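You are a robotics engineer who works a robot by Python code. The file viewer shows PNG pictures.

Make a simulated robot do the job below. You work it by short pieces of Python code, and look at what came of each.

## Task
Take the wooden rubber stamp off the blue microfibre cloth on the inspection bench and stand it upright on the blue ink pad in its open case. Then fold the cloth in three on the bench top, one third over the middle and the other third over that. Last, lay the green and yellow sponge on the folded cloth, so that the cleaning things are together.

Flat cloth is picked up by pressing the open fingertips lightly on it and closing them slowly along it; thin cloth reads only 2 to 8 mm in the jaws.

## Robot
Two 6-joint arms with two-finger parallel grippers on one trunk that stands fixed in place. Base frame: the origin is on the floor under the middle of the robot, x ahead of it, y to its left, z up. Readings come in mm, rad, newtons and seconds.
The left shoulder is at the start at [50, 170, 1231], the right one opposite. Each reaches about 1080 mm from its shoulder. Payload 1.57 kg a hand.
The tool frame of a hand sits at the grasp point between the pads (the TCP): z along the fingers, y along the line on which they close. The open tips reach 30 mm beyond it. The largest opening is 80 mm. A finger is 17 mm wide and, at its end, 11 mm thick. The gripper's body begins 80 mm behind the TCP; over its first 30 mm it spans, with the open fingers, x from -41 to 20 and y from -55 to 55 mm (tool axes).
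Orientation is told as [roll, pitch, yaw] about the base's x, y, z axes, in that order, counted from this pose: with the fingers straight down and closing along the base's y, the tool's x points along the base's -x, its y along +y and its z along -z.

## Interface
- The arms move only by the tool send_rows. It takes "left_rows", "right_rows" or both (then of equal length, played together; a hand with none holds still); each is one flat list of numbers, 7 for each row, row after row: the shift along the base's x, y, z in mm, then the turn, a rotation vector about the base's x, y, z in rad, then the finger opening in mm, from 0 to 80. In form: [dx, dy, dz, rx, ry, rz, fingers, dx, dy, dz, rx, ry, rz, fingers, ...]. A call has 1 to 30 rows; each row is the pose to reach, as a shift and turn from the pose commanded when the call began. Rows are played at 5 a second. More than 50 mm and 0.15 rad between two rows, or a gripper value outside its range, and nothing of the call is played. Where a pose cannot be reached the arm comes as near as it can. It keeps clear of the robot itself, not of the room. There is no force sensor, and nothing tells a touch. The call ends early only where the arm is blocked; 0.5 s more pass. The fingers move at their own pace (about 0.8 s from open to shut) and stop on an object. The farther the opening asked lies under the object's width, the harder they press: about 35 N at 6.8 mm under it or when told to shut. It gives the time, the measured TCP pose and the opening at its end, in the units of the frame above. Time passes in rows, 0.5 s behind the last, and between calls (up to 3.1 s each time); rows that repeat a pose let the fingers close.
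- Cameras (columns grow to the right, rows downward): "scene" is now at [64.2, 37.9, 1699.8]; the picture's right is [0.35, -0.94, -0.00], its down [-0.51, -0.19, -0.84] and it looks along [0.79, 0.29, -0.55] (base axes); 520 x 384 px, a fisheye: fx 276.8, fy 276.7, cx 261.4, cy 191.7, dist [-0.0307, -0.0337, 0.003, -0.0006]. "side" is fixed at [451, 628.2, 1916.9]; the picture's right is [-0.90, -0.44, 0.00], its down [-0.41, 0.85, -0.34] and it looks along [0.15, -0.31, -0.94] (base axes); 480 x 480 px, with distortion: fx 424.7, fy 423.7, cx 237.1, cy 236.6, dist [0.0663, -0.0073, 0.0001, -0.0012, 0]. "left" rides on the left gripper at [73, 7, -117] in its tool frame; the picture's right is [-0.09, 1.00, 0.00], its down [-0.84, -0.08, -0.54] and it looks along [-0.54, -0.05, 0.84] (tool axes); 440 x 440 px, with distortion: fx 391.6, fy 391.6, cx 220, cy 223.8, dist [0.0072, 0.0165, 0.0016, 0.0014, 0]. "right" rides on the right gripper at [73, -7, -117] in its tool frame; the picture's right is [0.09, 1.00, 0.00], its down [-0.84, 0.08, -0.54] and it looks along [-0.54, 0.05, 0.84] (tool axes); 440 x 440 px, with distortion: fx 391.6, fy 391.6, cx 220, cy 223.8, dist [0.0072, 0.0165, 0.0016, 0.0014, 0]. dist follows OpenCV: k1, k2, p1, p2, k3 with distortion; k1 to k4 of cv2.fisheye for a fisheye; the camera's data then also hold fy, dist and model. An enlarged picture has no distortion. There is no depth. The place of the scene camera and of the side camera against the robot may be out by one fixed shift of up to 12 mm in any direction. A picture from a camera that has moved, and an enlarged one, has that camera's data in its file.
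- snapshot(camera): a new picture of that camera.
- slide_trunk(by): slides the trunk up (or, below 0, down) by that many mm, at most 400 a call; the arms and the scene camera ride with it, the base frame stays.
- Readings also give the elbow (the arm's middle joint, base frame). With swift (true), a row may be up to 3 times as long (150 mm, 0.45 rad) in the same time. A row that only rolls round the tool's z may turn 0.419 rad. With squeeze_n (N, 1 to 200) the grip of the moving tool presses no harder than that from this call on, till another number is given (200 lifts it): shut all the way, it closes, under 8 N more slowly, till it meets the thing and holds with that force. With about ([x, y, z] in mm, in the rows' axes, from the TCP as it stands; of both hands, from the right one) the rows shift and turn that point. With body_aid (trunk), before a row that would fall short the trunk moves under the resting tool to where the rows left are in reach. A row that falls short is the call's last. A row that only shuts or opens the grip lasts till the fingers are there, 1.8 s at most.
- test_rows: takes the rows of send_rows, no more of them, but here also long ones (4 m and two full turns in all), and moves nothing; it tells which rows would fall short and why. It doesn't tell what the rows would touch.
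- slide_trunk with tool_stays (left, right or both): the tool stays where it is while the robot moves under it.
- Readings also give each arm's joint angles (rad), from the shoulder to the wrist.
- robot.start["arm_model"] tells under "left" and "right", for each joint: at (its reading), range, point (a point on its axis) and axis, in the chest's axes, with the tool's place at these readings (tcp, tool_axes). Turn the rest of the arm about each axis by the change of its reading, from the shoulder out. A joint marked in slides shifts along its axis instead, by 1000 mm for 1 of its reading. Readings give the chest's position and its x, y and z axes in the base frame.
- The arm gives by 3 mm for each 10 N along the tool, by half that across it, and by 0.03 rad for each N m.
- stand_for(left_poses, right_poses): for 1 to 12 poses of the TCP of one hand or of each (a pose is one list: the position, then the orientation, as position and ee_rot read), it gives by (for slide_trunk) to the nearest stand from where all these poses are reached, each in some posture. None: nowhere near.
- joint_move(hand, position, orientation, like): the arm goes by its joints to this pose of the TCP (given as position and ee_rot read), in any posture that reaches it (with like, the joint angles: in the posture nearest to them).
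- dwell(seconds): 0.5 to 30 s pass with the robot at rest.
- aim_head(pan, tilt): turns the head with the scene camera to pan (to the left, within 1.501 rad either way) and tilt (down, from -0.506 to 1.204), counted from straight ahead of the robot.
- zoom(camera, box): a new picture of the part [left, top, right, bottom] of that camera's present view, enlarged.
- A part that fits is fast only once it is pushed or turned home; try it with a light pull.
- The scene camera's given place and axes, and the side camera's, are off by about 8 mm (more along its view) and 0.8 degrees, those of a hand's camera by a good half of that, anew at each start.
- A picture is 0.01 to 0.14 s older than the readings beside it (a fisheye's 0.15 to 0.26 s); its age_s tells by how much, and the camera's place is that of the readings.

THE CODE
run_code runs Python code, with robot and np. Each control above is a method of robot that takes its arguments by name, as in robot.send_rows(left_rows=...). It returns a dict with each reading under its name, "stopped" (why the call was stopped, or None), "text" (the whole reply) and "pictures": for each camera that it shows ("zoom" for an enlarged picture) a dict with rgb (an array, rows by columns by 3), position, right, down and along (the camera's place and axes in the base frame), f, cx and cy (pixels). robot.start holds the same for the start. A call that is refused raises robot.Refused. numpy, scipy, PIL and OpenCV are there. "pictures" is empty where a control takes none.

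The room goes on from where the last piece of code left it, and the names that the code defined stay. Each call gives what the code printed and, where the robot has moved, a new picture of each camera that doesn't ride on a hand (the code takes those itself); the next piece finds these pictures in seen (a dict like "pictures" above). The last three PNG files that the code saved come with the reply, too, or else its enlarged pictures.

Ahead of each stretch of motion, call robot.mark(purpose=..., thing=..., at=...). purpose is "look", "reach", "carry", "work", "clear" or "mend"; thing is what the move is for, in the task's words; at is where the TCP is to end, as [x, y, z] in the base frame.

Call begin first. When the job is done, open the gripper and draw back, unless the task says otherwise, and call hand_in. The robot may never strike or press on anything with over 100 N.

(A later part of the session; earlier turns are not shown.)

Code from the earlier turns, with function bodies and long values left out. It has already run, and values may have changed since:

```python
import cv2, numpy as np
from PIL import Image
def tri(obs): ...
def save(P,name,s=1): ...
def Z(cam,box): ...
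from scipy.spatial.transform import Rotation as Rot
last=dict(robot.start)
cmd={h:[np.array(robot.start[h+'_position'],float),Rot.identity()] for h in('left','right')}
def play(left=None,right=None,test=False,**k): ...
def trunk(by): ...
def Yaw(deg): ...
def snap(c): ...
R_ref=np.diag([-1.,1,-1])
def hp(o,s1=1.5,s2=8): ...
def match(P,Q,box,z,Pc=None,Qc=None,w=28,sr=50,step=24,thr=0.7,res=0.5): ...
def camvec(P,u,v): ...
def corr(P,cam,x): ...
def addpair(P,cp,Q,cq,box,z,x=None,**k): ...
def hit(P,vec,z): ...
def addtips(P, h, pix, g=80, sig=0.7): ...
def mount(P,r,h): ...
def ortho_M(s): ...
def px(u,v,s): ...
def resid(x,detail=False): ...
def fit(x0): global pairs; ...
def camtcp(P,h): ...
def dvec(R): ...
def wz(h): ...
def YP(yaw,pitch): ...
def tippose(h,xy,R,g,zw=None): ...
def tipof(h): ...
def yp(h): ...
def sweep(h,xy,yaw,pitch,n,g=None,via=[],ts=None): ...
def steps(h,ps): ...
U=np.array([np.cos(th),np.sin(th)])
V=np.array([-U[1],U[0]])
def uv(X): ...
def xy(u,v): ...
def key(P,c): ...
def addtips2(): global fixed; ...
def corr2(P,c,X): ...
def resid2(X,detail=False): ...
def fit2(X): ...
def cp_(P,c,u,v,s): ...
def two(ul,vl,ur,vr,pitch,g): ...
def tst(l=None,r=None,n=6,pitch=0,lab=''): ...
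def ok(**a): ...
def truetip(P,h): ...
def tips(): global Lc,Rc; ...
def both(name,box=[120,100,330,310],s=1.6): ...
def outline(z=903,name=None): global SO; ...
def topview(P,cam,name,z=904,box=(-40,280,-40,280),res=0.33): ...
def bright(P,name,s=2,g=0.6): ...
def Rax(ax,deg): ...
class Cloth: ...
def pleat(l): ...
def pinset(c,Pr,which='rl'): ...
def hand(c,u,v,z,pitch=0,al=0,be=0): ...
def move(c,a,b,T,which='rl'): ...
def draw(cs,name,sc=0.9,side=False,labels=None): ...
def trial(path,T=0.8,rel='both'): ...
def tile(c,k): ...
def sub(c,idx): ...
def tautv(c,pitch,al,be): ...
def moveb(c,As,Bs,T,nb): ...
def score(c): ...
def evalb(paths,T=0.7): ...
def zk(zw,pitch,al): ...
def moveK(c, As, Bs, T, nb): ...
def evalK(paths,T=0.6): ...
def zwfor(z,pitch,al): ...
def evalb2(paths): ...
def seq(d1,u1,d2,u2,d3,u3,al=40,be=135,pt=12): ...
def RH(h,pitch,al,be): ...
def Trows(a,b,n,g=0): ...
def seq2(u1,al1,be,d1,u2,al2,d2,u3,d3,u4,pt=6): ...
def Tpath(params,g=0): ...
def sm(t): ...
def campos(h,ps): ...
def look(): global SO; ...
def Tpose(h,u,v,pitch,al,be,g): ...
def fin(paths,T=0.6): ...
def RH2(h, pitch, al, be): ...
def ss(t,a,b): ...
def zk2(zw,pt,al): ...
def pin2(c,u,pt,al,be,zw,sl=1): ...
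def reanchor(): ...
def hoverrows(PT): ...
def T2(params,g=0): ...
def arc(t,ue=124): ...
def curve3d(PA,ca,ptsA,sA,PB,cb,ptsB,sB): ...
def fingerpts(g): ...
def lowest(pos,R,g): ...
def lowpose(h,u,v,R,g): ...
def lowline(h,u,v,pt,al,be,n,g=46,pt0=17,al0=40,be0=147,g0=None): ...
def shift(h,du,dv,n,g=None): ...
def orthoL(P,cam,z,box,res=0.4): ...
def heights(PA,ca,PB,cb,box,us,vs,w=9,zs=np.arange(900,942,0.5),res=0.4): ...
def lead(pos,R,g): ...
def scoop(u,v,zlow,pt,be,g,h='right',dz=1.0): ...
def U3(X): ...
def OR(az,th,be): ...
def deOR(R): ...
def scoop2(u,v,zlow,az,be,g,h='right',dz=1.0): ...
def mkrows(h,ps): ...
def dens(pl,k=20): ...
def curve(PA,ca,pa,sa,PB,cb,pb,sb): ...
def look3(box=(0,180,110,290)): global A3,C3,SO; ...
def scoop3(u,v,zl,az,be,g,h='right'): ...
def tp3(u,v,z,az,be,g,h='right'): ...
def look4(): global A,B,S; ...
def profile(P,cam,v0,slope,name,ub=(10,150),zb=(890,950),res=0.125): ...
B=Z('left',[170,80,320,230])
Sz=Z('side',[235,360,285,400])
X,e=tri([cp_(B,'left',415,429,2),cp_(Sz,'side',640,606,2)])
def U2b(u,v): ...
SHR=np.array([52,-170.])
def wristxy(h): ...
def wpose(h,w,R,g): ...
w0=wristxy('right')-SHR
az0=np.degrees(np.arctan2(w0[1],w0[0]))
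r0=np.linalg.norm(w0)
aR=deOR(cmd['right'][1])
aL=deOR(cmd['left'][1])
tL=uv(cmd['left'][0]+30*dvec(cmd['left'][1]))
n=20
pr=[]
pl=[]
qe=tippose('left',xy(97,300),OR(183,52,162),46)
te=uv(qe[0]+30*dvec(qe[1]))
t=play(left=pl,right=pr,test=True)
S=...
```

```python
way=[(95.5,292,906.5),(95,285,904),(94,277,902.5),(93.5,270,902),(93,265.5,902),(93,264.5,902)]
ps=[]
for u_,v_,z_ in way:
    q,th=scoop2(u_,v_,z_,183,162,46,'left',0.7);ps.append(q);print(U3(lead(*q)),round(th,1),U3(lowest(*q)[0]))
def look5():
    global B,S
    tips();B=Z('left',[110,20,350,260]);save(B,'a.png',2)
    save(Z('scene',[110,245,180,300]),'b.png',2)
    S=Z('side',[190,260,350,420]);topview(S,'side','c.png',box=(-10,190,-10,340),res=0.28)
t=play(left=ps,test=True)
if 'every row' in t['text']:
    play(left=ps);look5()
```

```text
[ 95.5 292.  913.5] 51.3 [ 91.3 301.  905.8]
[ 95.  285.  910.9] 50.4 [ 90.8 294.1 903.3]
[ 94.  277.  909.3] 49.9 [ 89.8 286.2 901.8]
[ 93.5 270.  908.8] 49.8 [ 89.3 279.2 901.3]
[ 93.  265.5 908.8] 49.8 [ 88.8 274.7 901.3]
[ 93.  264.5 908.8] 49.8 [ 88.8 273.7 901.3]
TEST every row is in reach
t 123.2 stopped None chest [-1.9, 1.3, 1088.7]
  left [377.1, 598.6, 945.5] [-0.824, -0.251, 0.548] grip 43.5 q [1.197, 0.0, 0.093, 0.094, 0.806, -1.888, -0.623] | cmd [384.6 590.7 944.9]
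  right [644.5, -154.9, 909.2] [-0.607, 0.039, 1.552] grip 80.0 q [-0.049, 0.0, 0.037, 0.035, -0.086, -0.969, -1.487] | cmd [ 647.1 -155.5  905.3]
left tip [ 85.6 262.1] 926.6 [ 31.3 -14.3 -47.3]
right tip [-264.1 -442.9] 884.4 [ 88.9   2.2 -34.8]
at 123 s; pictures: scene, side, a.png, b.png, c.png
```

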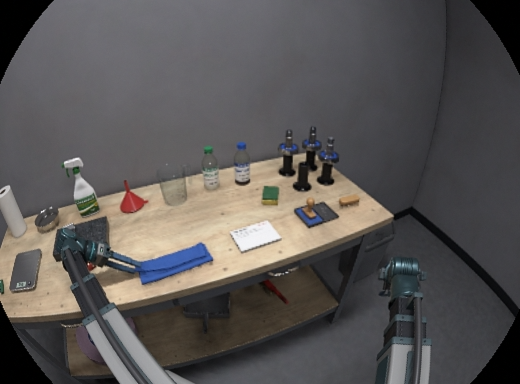

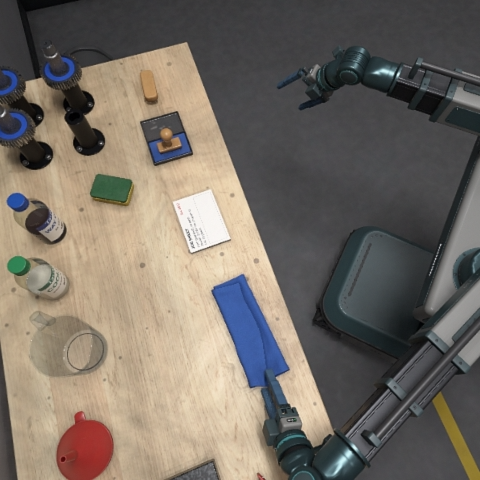

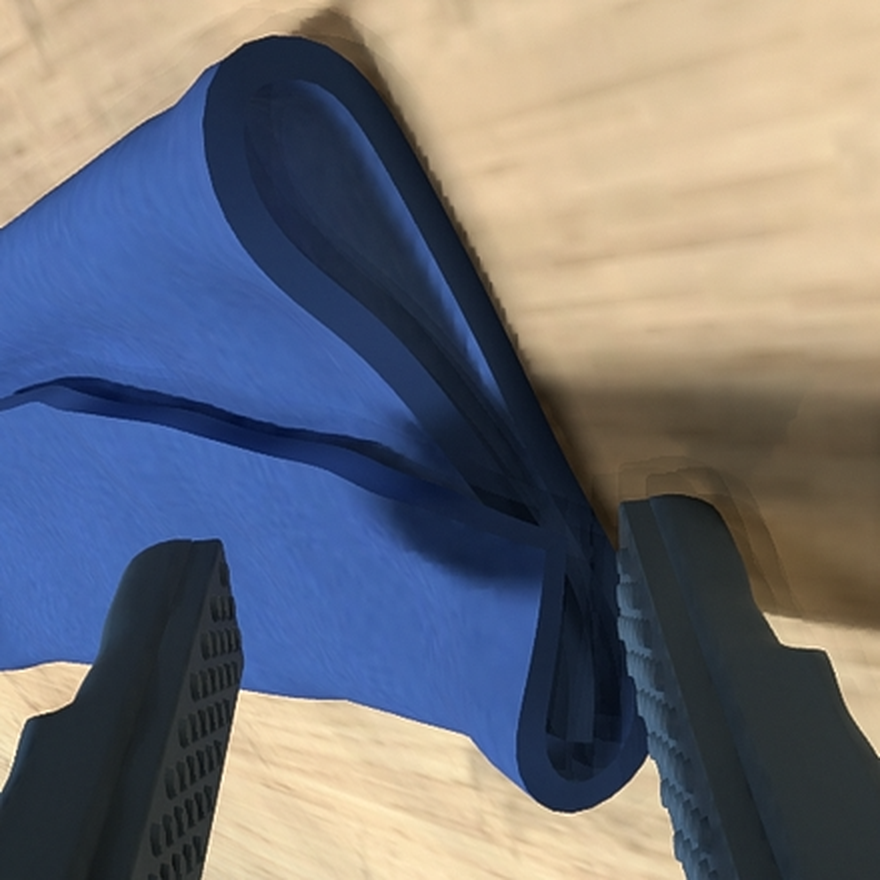

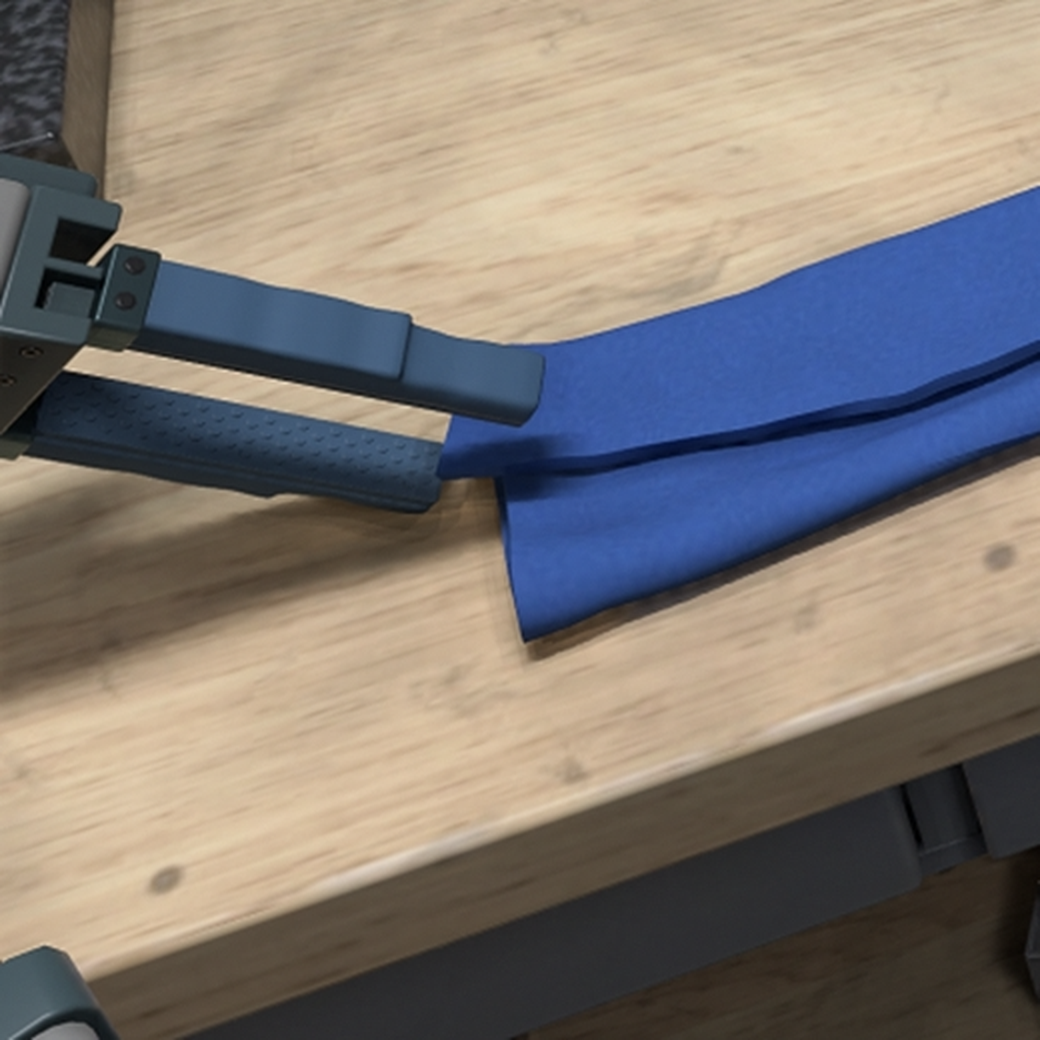

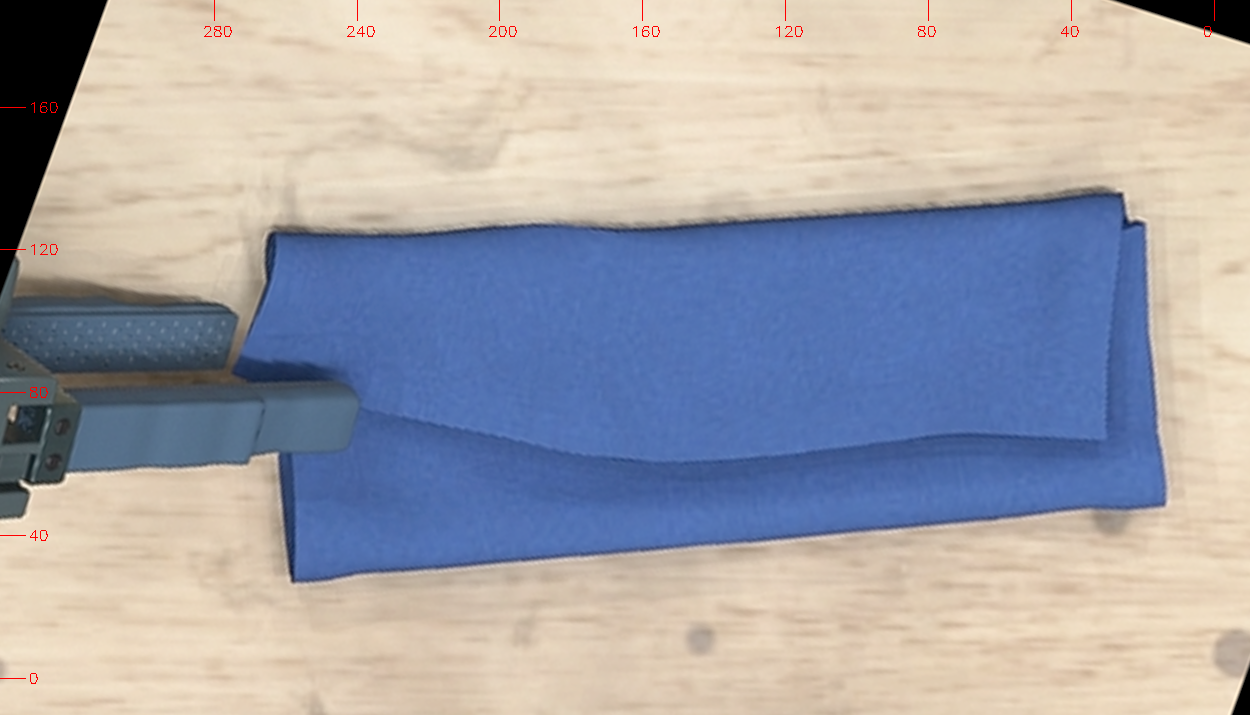

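```python
way=[(94,272,902.7),(94.5,276,904.7),(94.5,275,905),(94.5,270,905),(94.5,266,905),(94.5,264.5,905)]
ps=[]
for u_,v_,z_ in way:
    q,th=scoop2(u_,v_,z_,183,162,46,'left',0.7);ps.append(q);print(U3(lead(*q)),round(th,1),U3(lowest(*q)[0]))
robot.mark(purpose='reach',thing='corner of the top third of the blue microfibre cloth',at=[float(a) for a in ps[-1][0]])
play(left=ps);look5()
```

```text
[ 94.  272.  909.5] 50.0 [ 89.8 281.2 902. ]
[ 94.5 276.  911.6] 50.7 [ 90.3 285.1 904. ]
[ 94.5 275.  911.9] 50.8 [ 90.3 284.1 904.3]
[ 94.5 270.  911.9] 50.8 [ 90.3 279.1 904.3]
[ 94.5 266.  911.9] 50.8 [ 90.3 275.1 904.3]
[ 94.5 264.5 911.9] 50.8 [ 90.3 273.6 904.3]
t 123.8 stopped stopped in row 1 (left hand): the arm was blocked; the commanded pose is now the measured one chest [-0.9, -1.3, 1088.0]
  left [376.7, 598.5, 945.4] [-0.823, -0.262, 0.545] grip 43.1 q [1.204, 0.0, 0.093, 0.094, 0.81, -1.887, -0.635] | cmd [385.2 592.2 947.9]
  right [644.1, -157.6, 908.1] [-0.606, 0.036, 1.55] grip 80.0 q [-0.049, 0.0, 0.037, 0.035, -0.084, -0.969, -1.489] | cmd [ 647.1 -155.5  905.3]
!! time_s: 123.8
left_position: [376.7, 598.5, 945.4]
left_ee_rot: [-0.823, -0.262, 0.545]
left_grip_width: 43.1
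left_joint angles: [1.204, 0.0, 0.093, 0.094, 0.81, -1.887, -0.635]
left_elbow: [221.6, 624.9, 1084.1]
right_position: [644.1, -157.6, 908.1]
right_ee_rot: [-0.606, 0.036, 1.55]
right_grip_width: 80.0
right_joint angles: [-0.049, 0.0, 0.037, 0.035, -0.084, -0.969, -1.489]
right_elbow: [421.4, -151.6, 1088.5]
left joints allow a turn about the tool's z of: [2.269, -3.491]
trunk travel left (down, up): [-594.0, 376.0]
chest position: [-0.9, -1.3, 1088.0]
chest axes: [[1.0, -0.0007, 0.001], [0.0007, 1.0, 0.0011], [-0.001, -0.0011, 1.0]]
head pan, tilt: [0.358, 0.574]
stopped in row 1 (left hand): the arm was blocked; the commanded pose is now the measured one
left tip [ 86.9 262.9] 926.2 [ 31.3 -15.  -47.2]
right tip [-263.9 -444.9] 881.8 [ 88.9   2.1 -34.7]
at 124 s; pictures: scene, side, a.png, b.png, c.png
```

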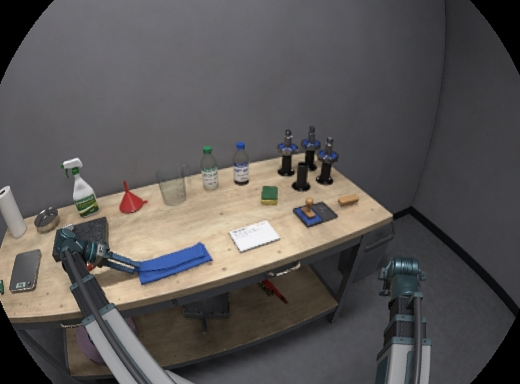

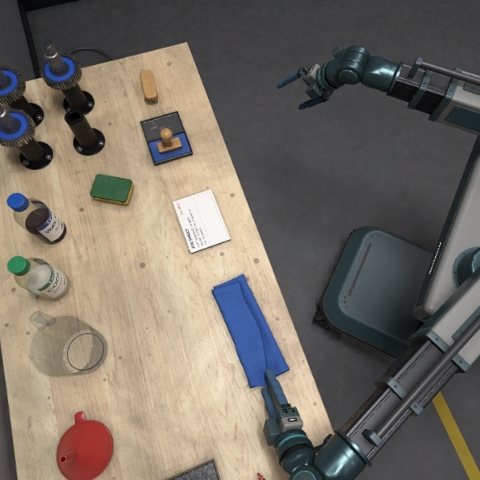

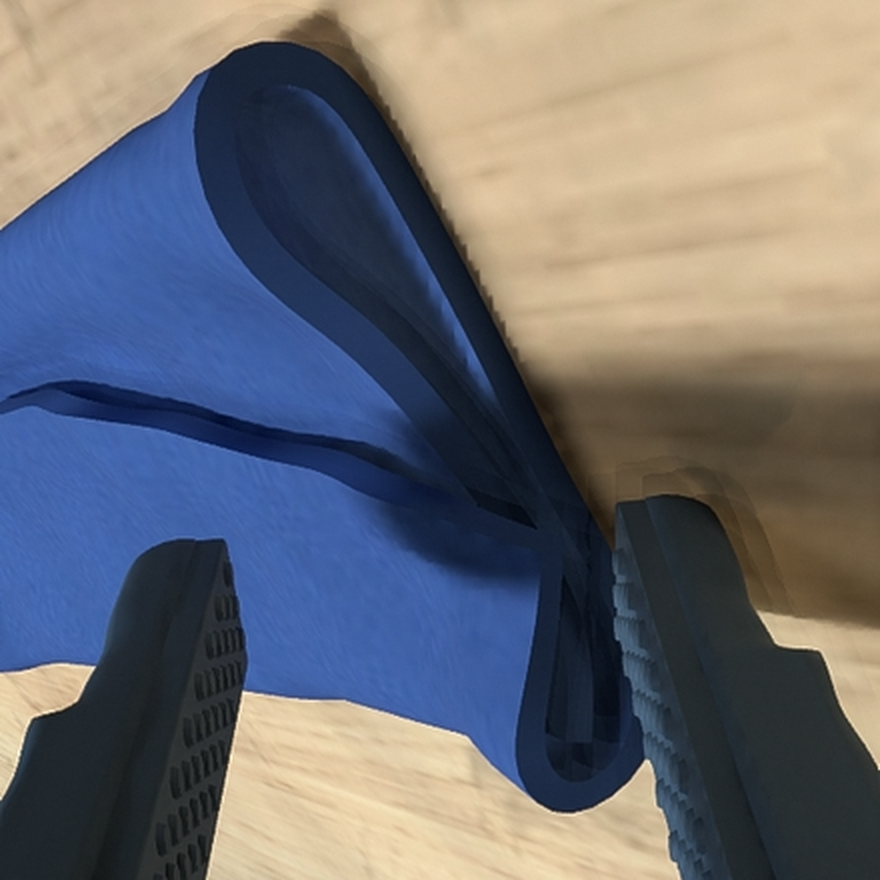

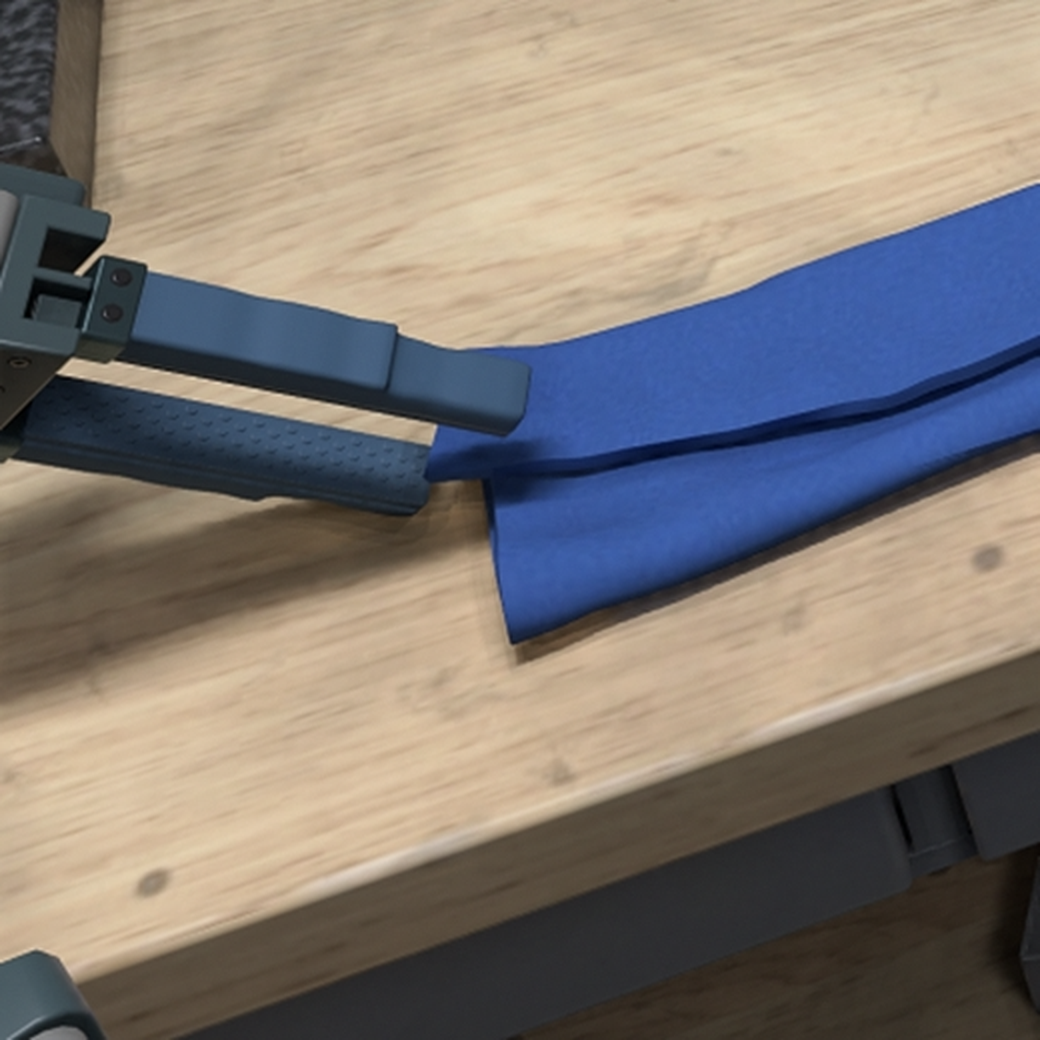

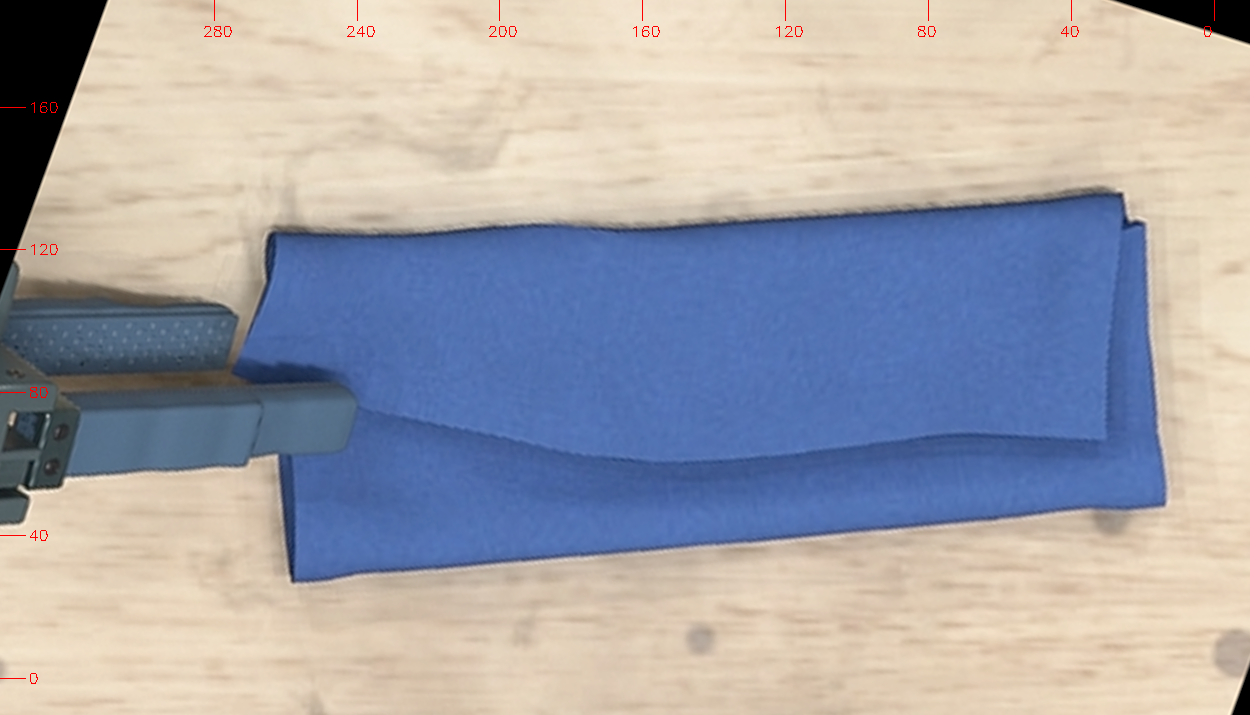

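```python
cmd['left']=[np.array(last['left_position'],float),Rot.from_euler('xyz',last['left_ee_rot'])]
print(deOR(cmd['left'][1]),wz('left'),U3(lead(*cmd['left'],43)),U3(lowest(*cmd['left'],43)[0]))
_wz=wz
wz=lambda h:1087.6 if h=='left' else _wz(h)
ps=[]
for u_,v_,z_ in [(93.5,277,904),(94,277,905.5),(94,277,905.5)]:
    q,th=scoop2(u_,v_,z_,183,162,46,'left',0.0);ps.append(q);print(q[0],U3(lead(*q)),round(th,1),U3(lowest(*q)[0]))
wz=_wz
print(steps('left',ps))
t=play(left=ps,test=True)
if 'every row' in t['text']:
    robot.mark(purpose='mend',thing='fingertip resting on the bench beside the cloth',at=[float(a) for a in ps[-1][0]])
    play(left=ps);look5()
    print(wz('left'),U3(lowest(np.array(last['left_position']),Rot.from_euler('xyz',last['left_ee_rot']),46)[0]))
```

```text
[-178.4   48.9  159.9] 1089.8999823517406 [ 93.7 275.2 910.5] [ 89.7 284.5 903. ]
[375.6 600.  947.6] [ 93.5 277.  911.6] 50.5 [ 89.3 286.1 904. ]
[375.8 600.6 949.1] [ 94.  277.  913.2] 51.0 [ 89.8 286.  905.5]
[375.8 600.6 949.1] [ 94.  277.  913.2] 51.0 [ 89.8 286.  905.5]
(np.float64(2.842555343709366), 0.03853738275450796)
TEST every row is in reach
t 124.8 stopped None chest [0.1, 1.3, 1089.0]
  left [378.5, 601.0, 948.6] [-0.86, -0.231, 0.556] grip 45.8 q [1.204, 0.0, 0.096, 0.098, 0.829, -1.916, -0.602] | cmd [375.8 600.6 949.1]
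  right [646.5, -154.6, 907.0] [-0.603, 0.039, 1.551] grip 80.0 q [-0.049, 0.0, 0.037, 0.035, -0.086, -0.97, -1.489] | cmd [ 647.1 -155.5  905.3]
left tip [ 88.7 262.3] 930.6 [ 31.8 -13.2 -49.2]
right tip [-261.7 -444.5] 882.0 [ 88.9   2.3 -34.6]
1087.6 [ 91.5 284.7 905. ]
at 125 s; pictures: scene, side, a.png, b.png, c.png
```

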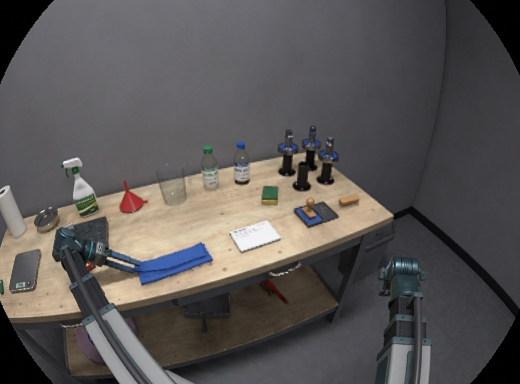

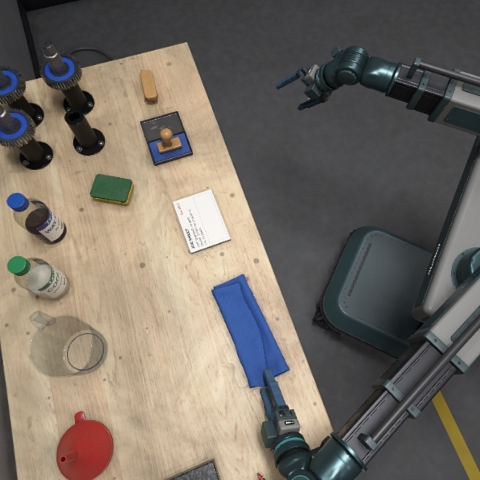

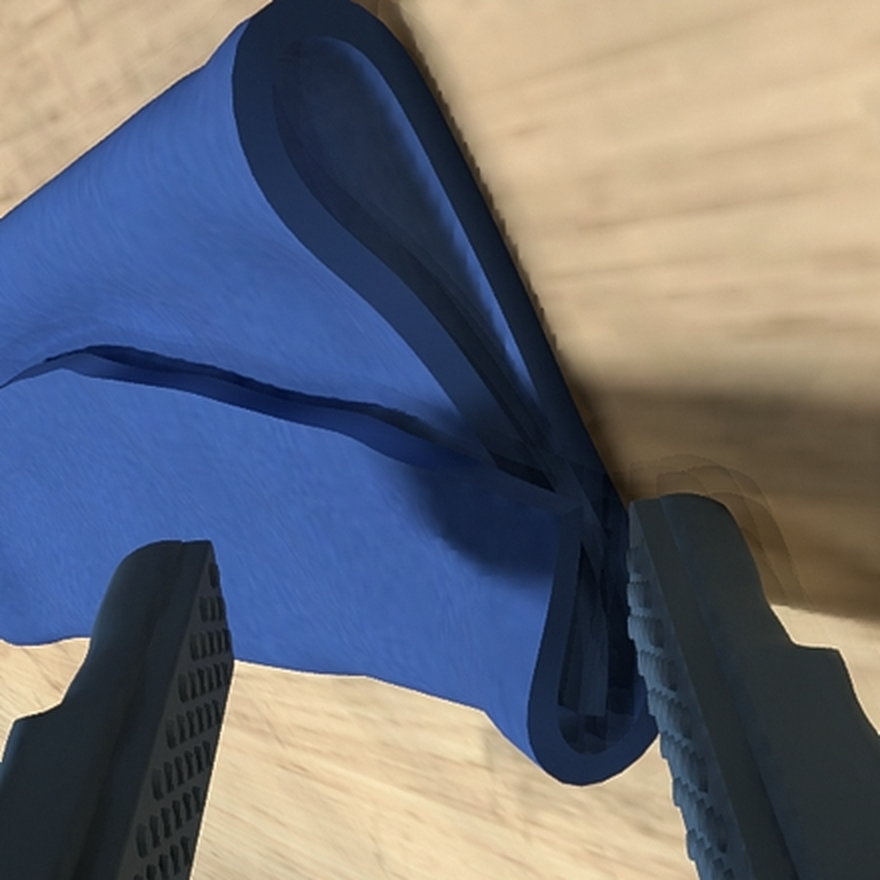

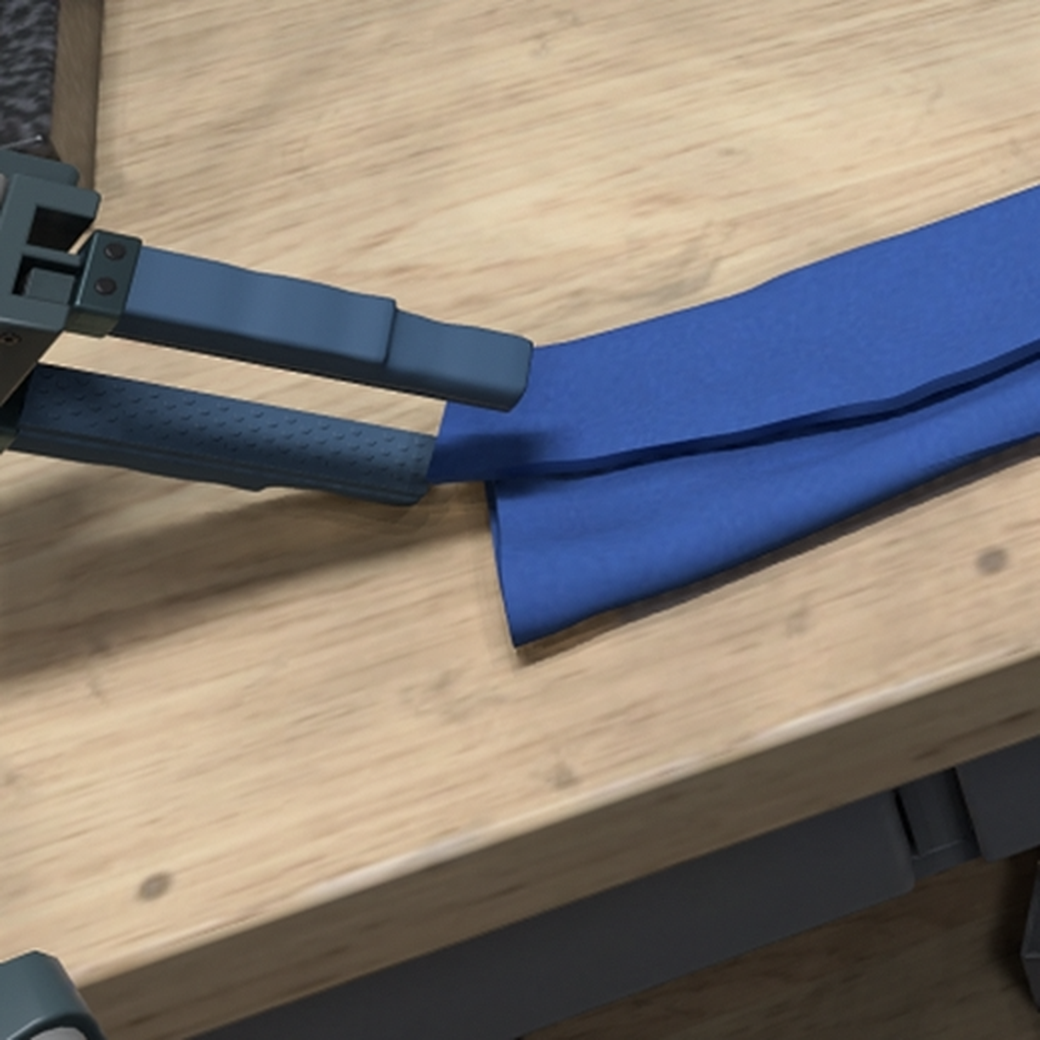

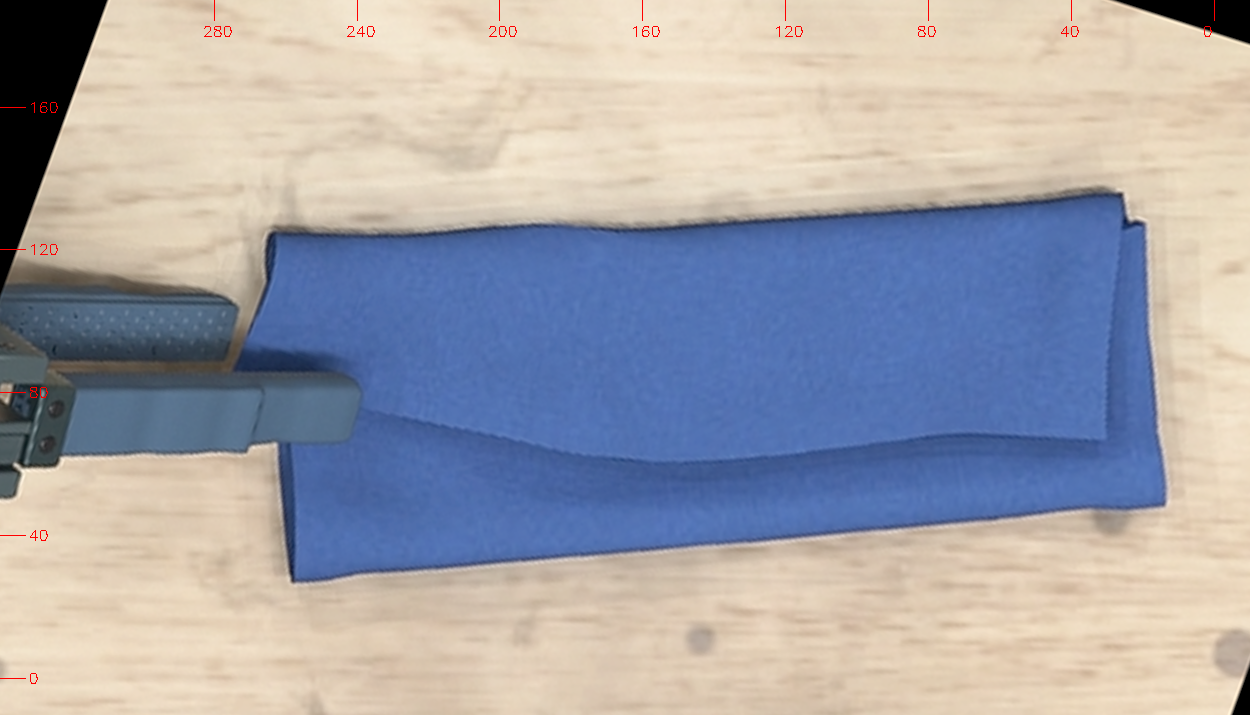

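```python
p0,R0=cmd['left']
ps=[(p0+np.r_[du*U+dv*V,0],R0,46) for du,dv in [(-0.5,-2.5),(-1.2,-6),(-1.8,-9.5),(-2,-11.5)]]
robot.mark(purpose='reach',thing='corner of the top third of the blue microfibre cloth',at=[float(a) for a in ps[-1][0]])
play(left=ps);look5()
```

```text
t 126.0 stopped None chest [0.1, 1.2, 1089.1]
  left [388.5, 591.7, 946.9] [-0.86, -0.23, 0.554] grip 45.8 q [1.187, 0.0, 0.093, 0.094, 0.833, -1.902, -0.59] | cmd [382.7 591.2 949.1]
  right [646.4, -155.0, 907.1] [-0.603, 0.039, 1.551] grip 80.0 q [-0.049, 0.0, 0.037, 0.035, -0.084, -0.97, -1.489] | cmd [ 647.1 -155.5  905.3]
left tip [ 87.  251.2] 930.0 [ 31.8 -13.2 -49.2]
right tip [-262.  -444.8] 882.1 [ 88.9   2.3 -34.6]
at 126 s; pictures: scene, side, a.png, b.png, c.png
```

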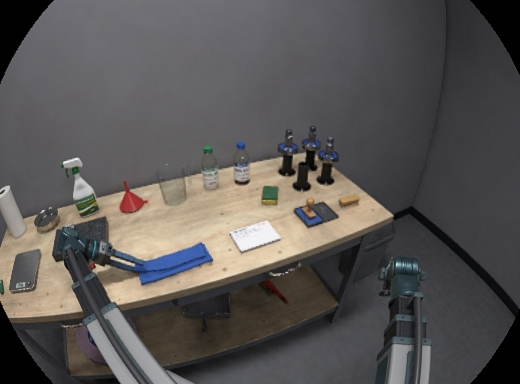

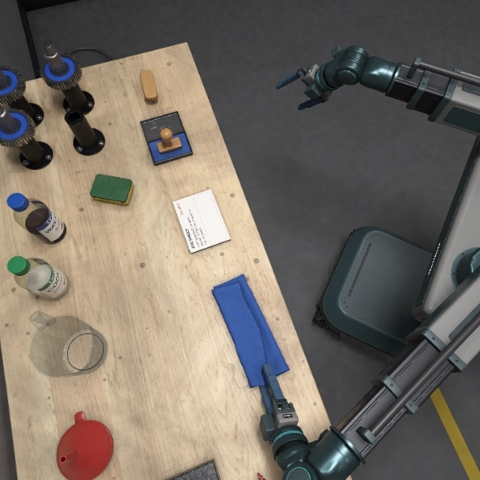

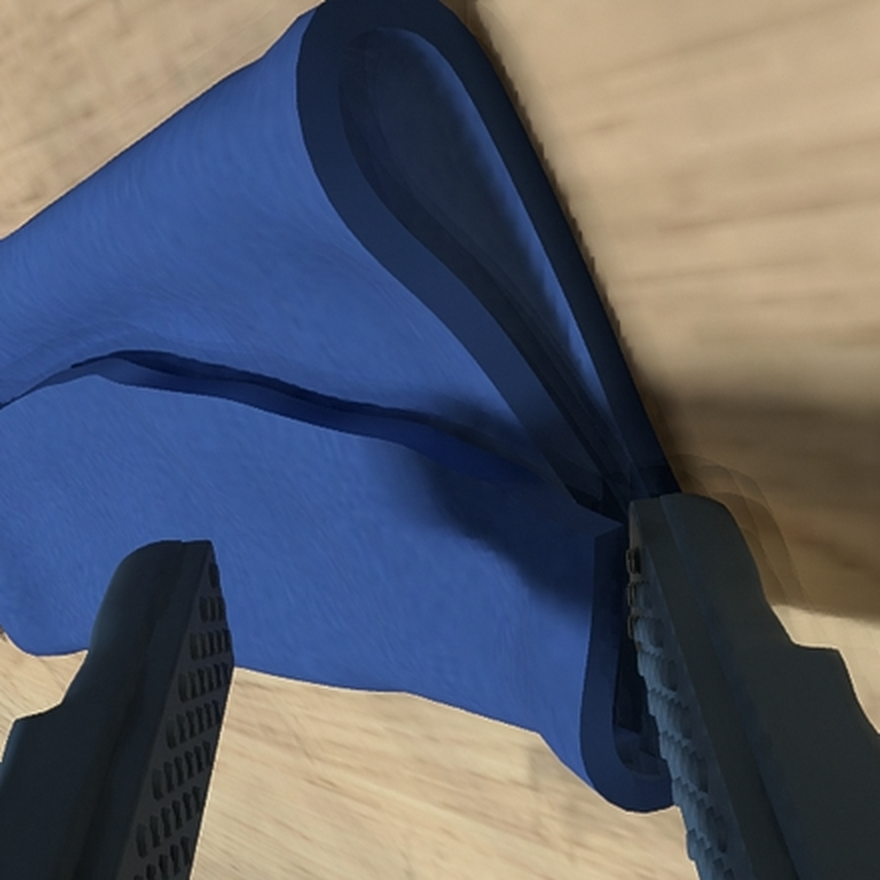

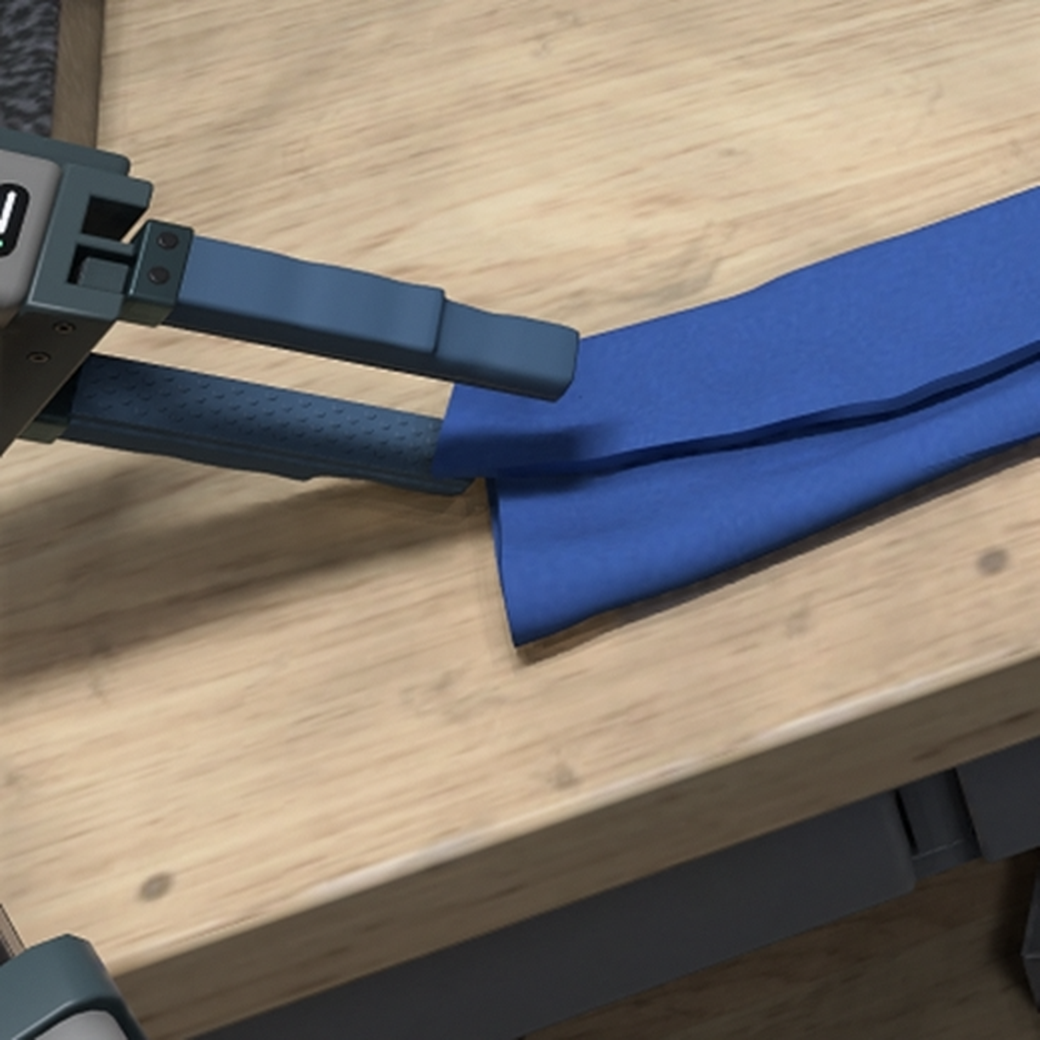

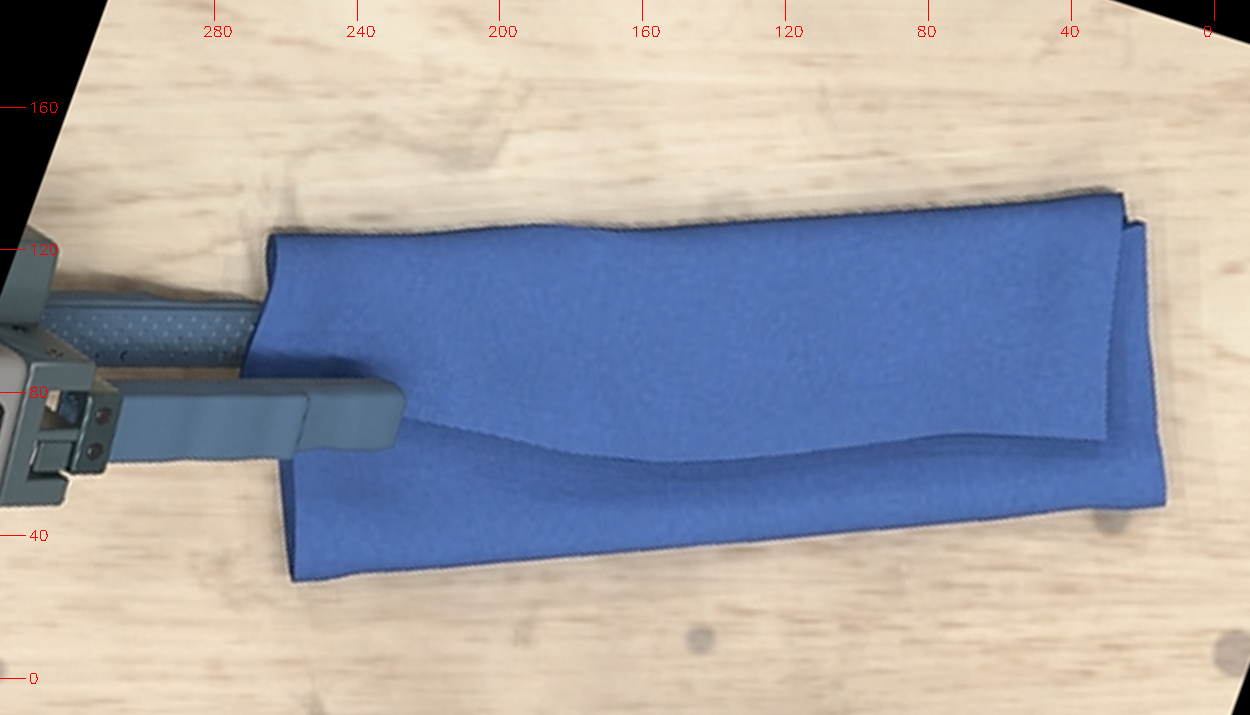

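```python
cmd['left'][0][:2]+=3*U-2*V
L0=U3(lead(*cmd['left'],46));print(L0)
ps=[]
for g_,dl in [(38,4),(34,6),(28,7.5),(21,8.5),(13,9.5),(6,10),(3,10),(3,10)]:
    L=L0+dl*np.array([-0.2,-0.5,0.82])
    q,th=scoop3(*L,183,162,g_,'left');ps.append((q[0],q[1],g_ if g_>3 else 0))
print(steps('left',ps))
robot.mark(purpose='reach',thing='corner of the top third of the blue microfibre cloth',at=[float(a) for a in ps[-1][0]])
r=play(left=ps)
if not r['stopped'] and 2<r['left_grip_width']<5.5:
    T0=U3(cmd['left'][0]+30*dvec(cmd['left'][1]));print(T0)
    way=[(T0[0]-2,T0[1],T0[2]+4,182,163),(87,259,931,180,166),(80,259.5,935,177,169),(72,260,937,173,172),(65,260,937,170,175),(60,260,936.5,168,176)]
    ps=[tp3(*w,0,'left') for w in way];print(steps('left',ps))
    t=play(left=ps,test=True)
    if 'every row' in t['text']:
        robot.mark(purpose='work',thing='top third of the blue microfibre cloth',at=[float(a) for a in ps[-1][0]])
        play(left=ps)
look5();save(Lc,'a.png',2)
```

```text
[ 95.  263.5 913.2]
(np.float64(2.7272027555194134), 0.01132788489753313)
t 128.0 stopped None chest [0.1, 1.2, 1089.1]
  left [385.0, 599.9, 941.9] [-0.822, -0.22, 0.547] grip 2.3 q [1.187, 0.0, 0.096, 0.098, 0.794, -1.894, -0.6] | cmd [385.  600.4 942.3]
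  right [646.5, -155.0, 907.1] [-0.603, 0.039, 1.551] grip 80.0 q [-0.049, 0.0, 0.037, 0.035, -0.084, -0.97, -1.489] | cmd [ 647.1 -155.5  905.3]
[ 92.5 257.6 922.5]
(np.float64(9.848057594877215), 0.11022361532030672)
TEST every row is in reach
t 129.7 stopped None chest [-0.0, 1.2, 1089.1]
  left [355.6, 574.3, 955.2] [-0.915, -0.045, 0.976] grip 2.3 q [1.264, 0.0, 0.059, 0.061, 0.901, -1.772, -0.215] | cmd [355.9 574.8 954.6]
  right [646.4, -155.0, 907.1] [-0.603, 0.039, 1.551] grip 80.0 q [-0.049, 0.0, 0.037, 0.035, -0.084, -0.97, -1.489] | cmd [ 647.1 -155.5  905.3]
left tip [ 61.  260.5] 937.6 [ 55.9  -2.7 -52.5]
right tip [-262.1 -444.7] 882.2 [ 88.9   2.3 -34.6]
at 130 s; pictures: scene, side, b.png, c.png, a.png
```

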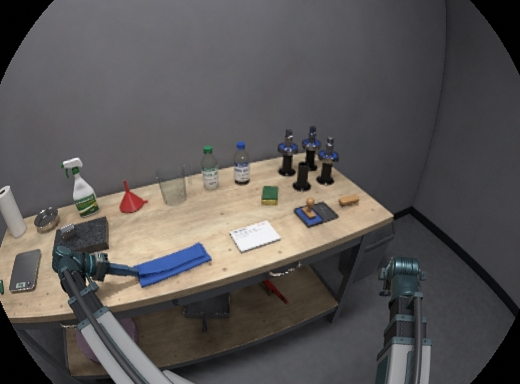

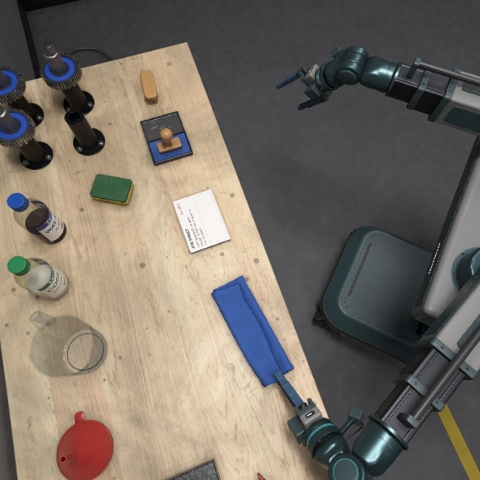

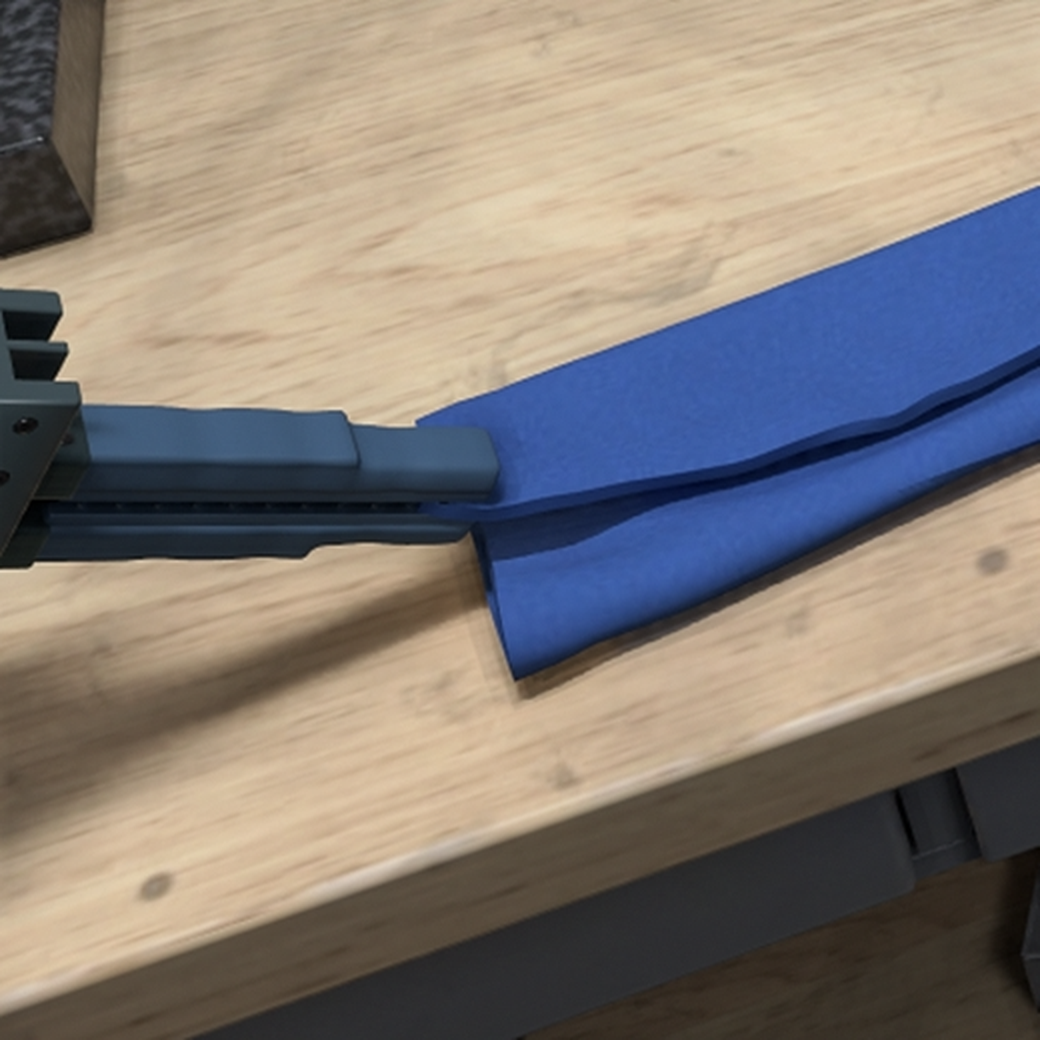

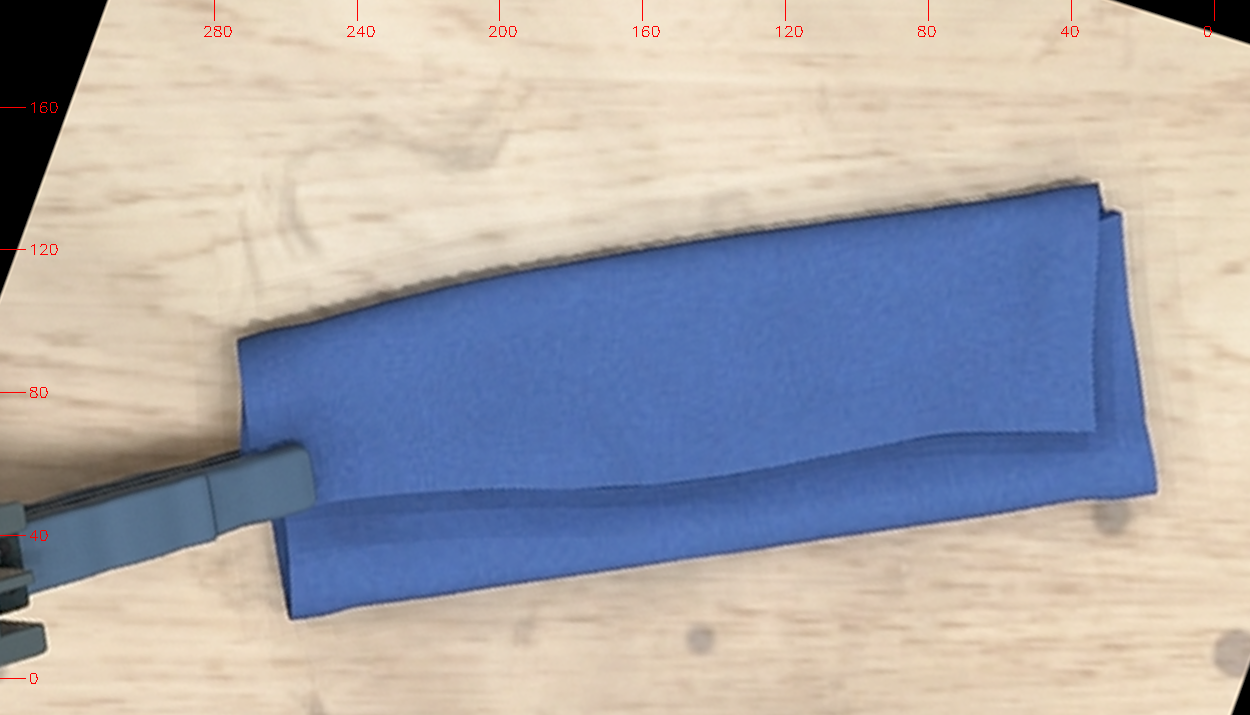

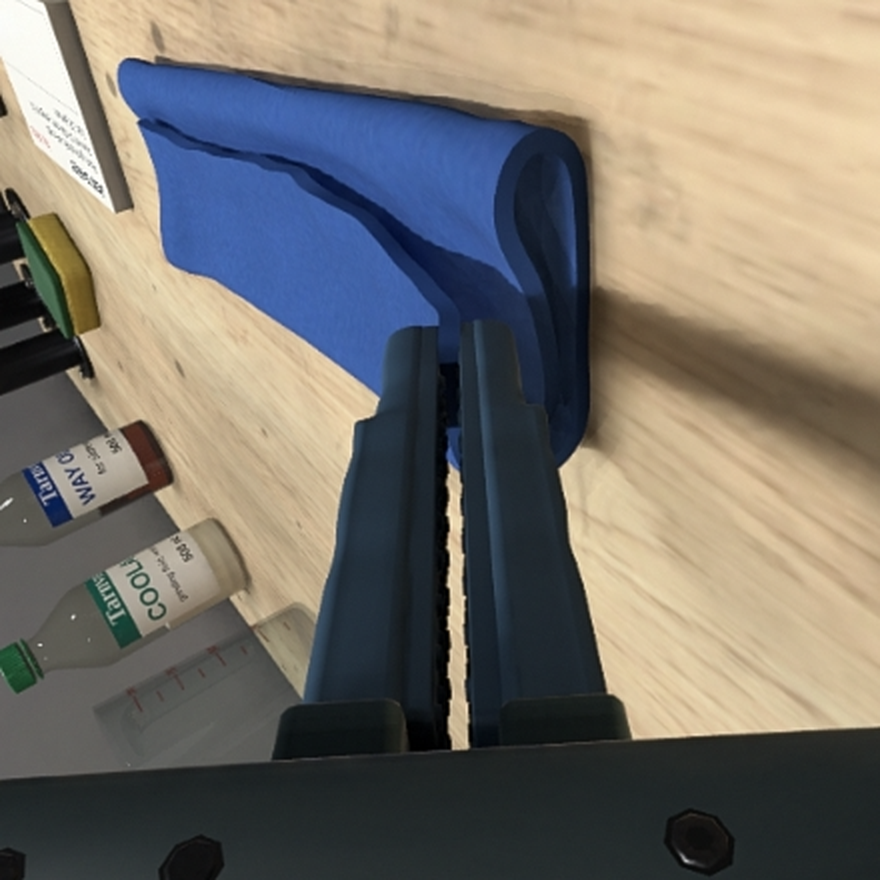

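```python
B=Z('left',[180,120,320,260]);im=np.array(B['rgb']).astype(float);im=(255*(im/255)**0.55).astype(np.uint8);Image.fromarray(im).resize((880,880),Image.LANCZOS).save('a.png')
S=Z('side',[235,340,305,410]);topview(S,'side','b.png',box=(0,130,190,320),res=0.14)
C=Z('scene',[128,258,158,288]);save(C,'c.png',2)
```

```text
at 130 s; pictures: a.png, b.png, c.png
```

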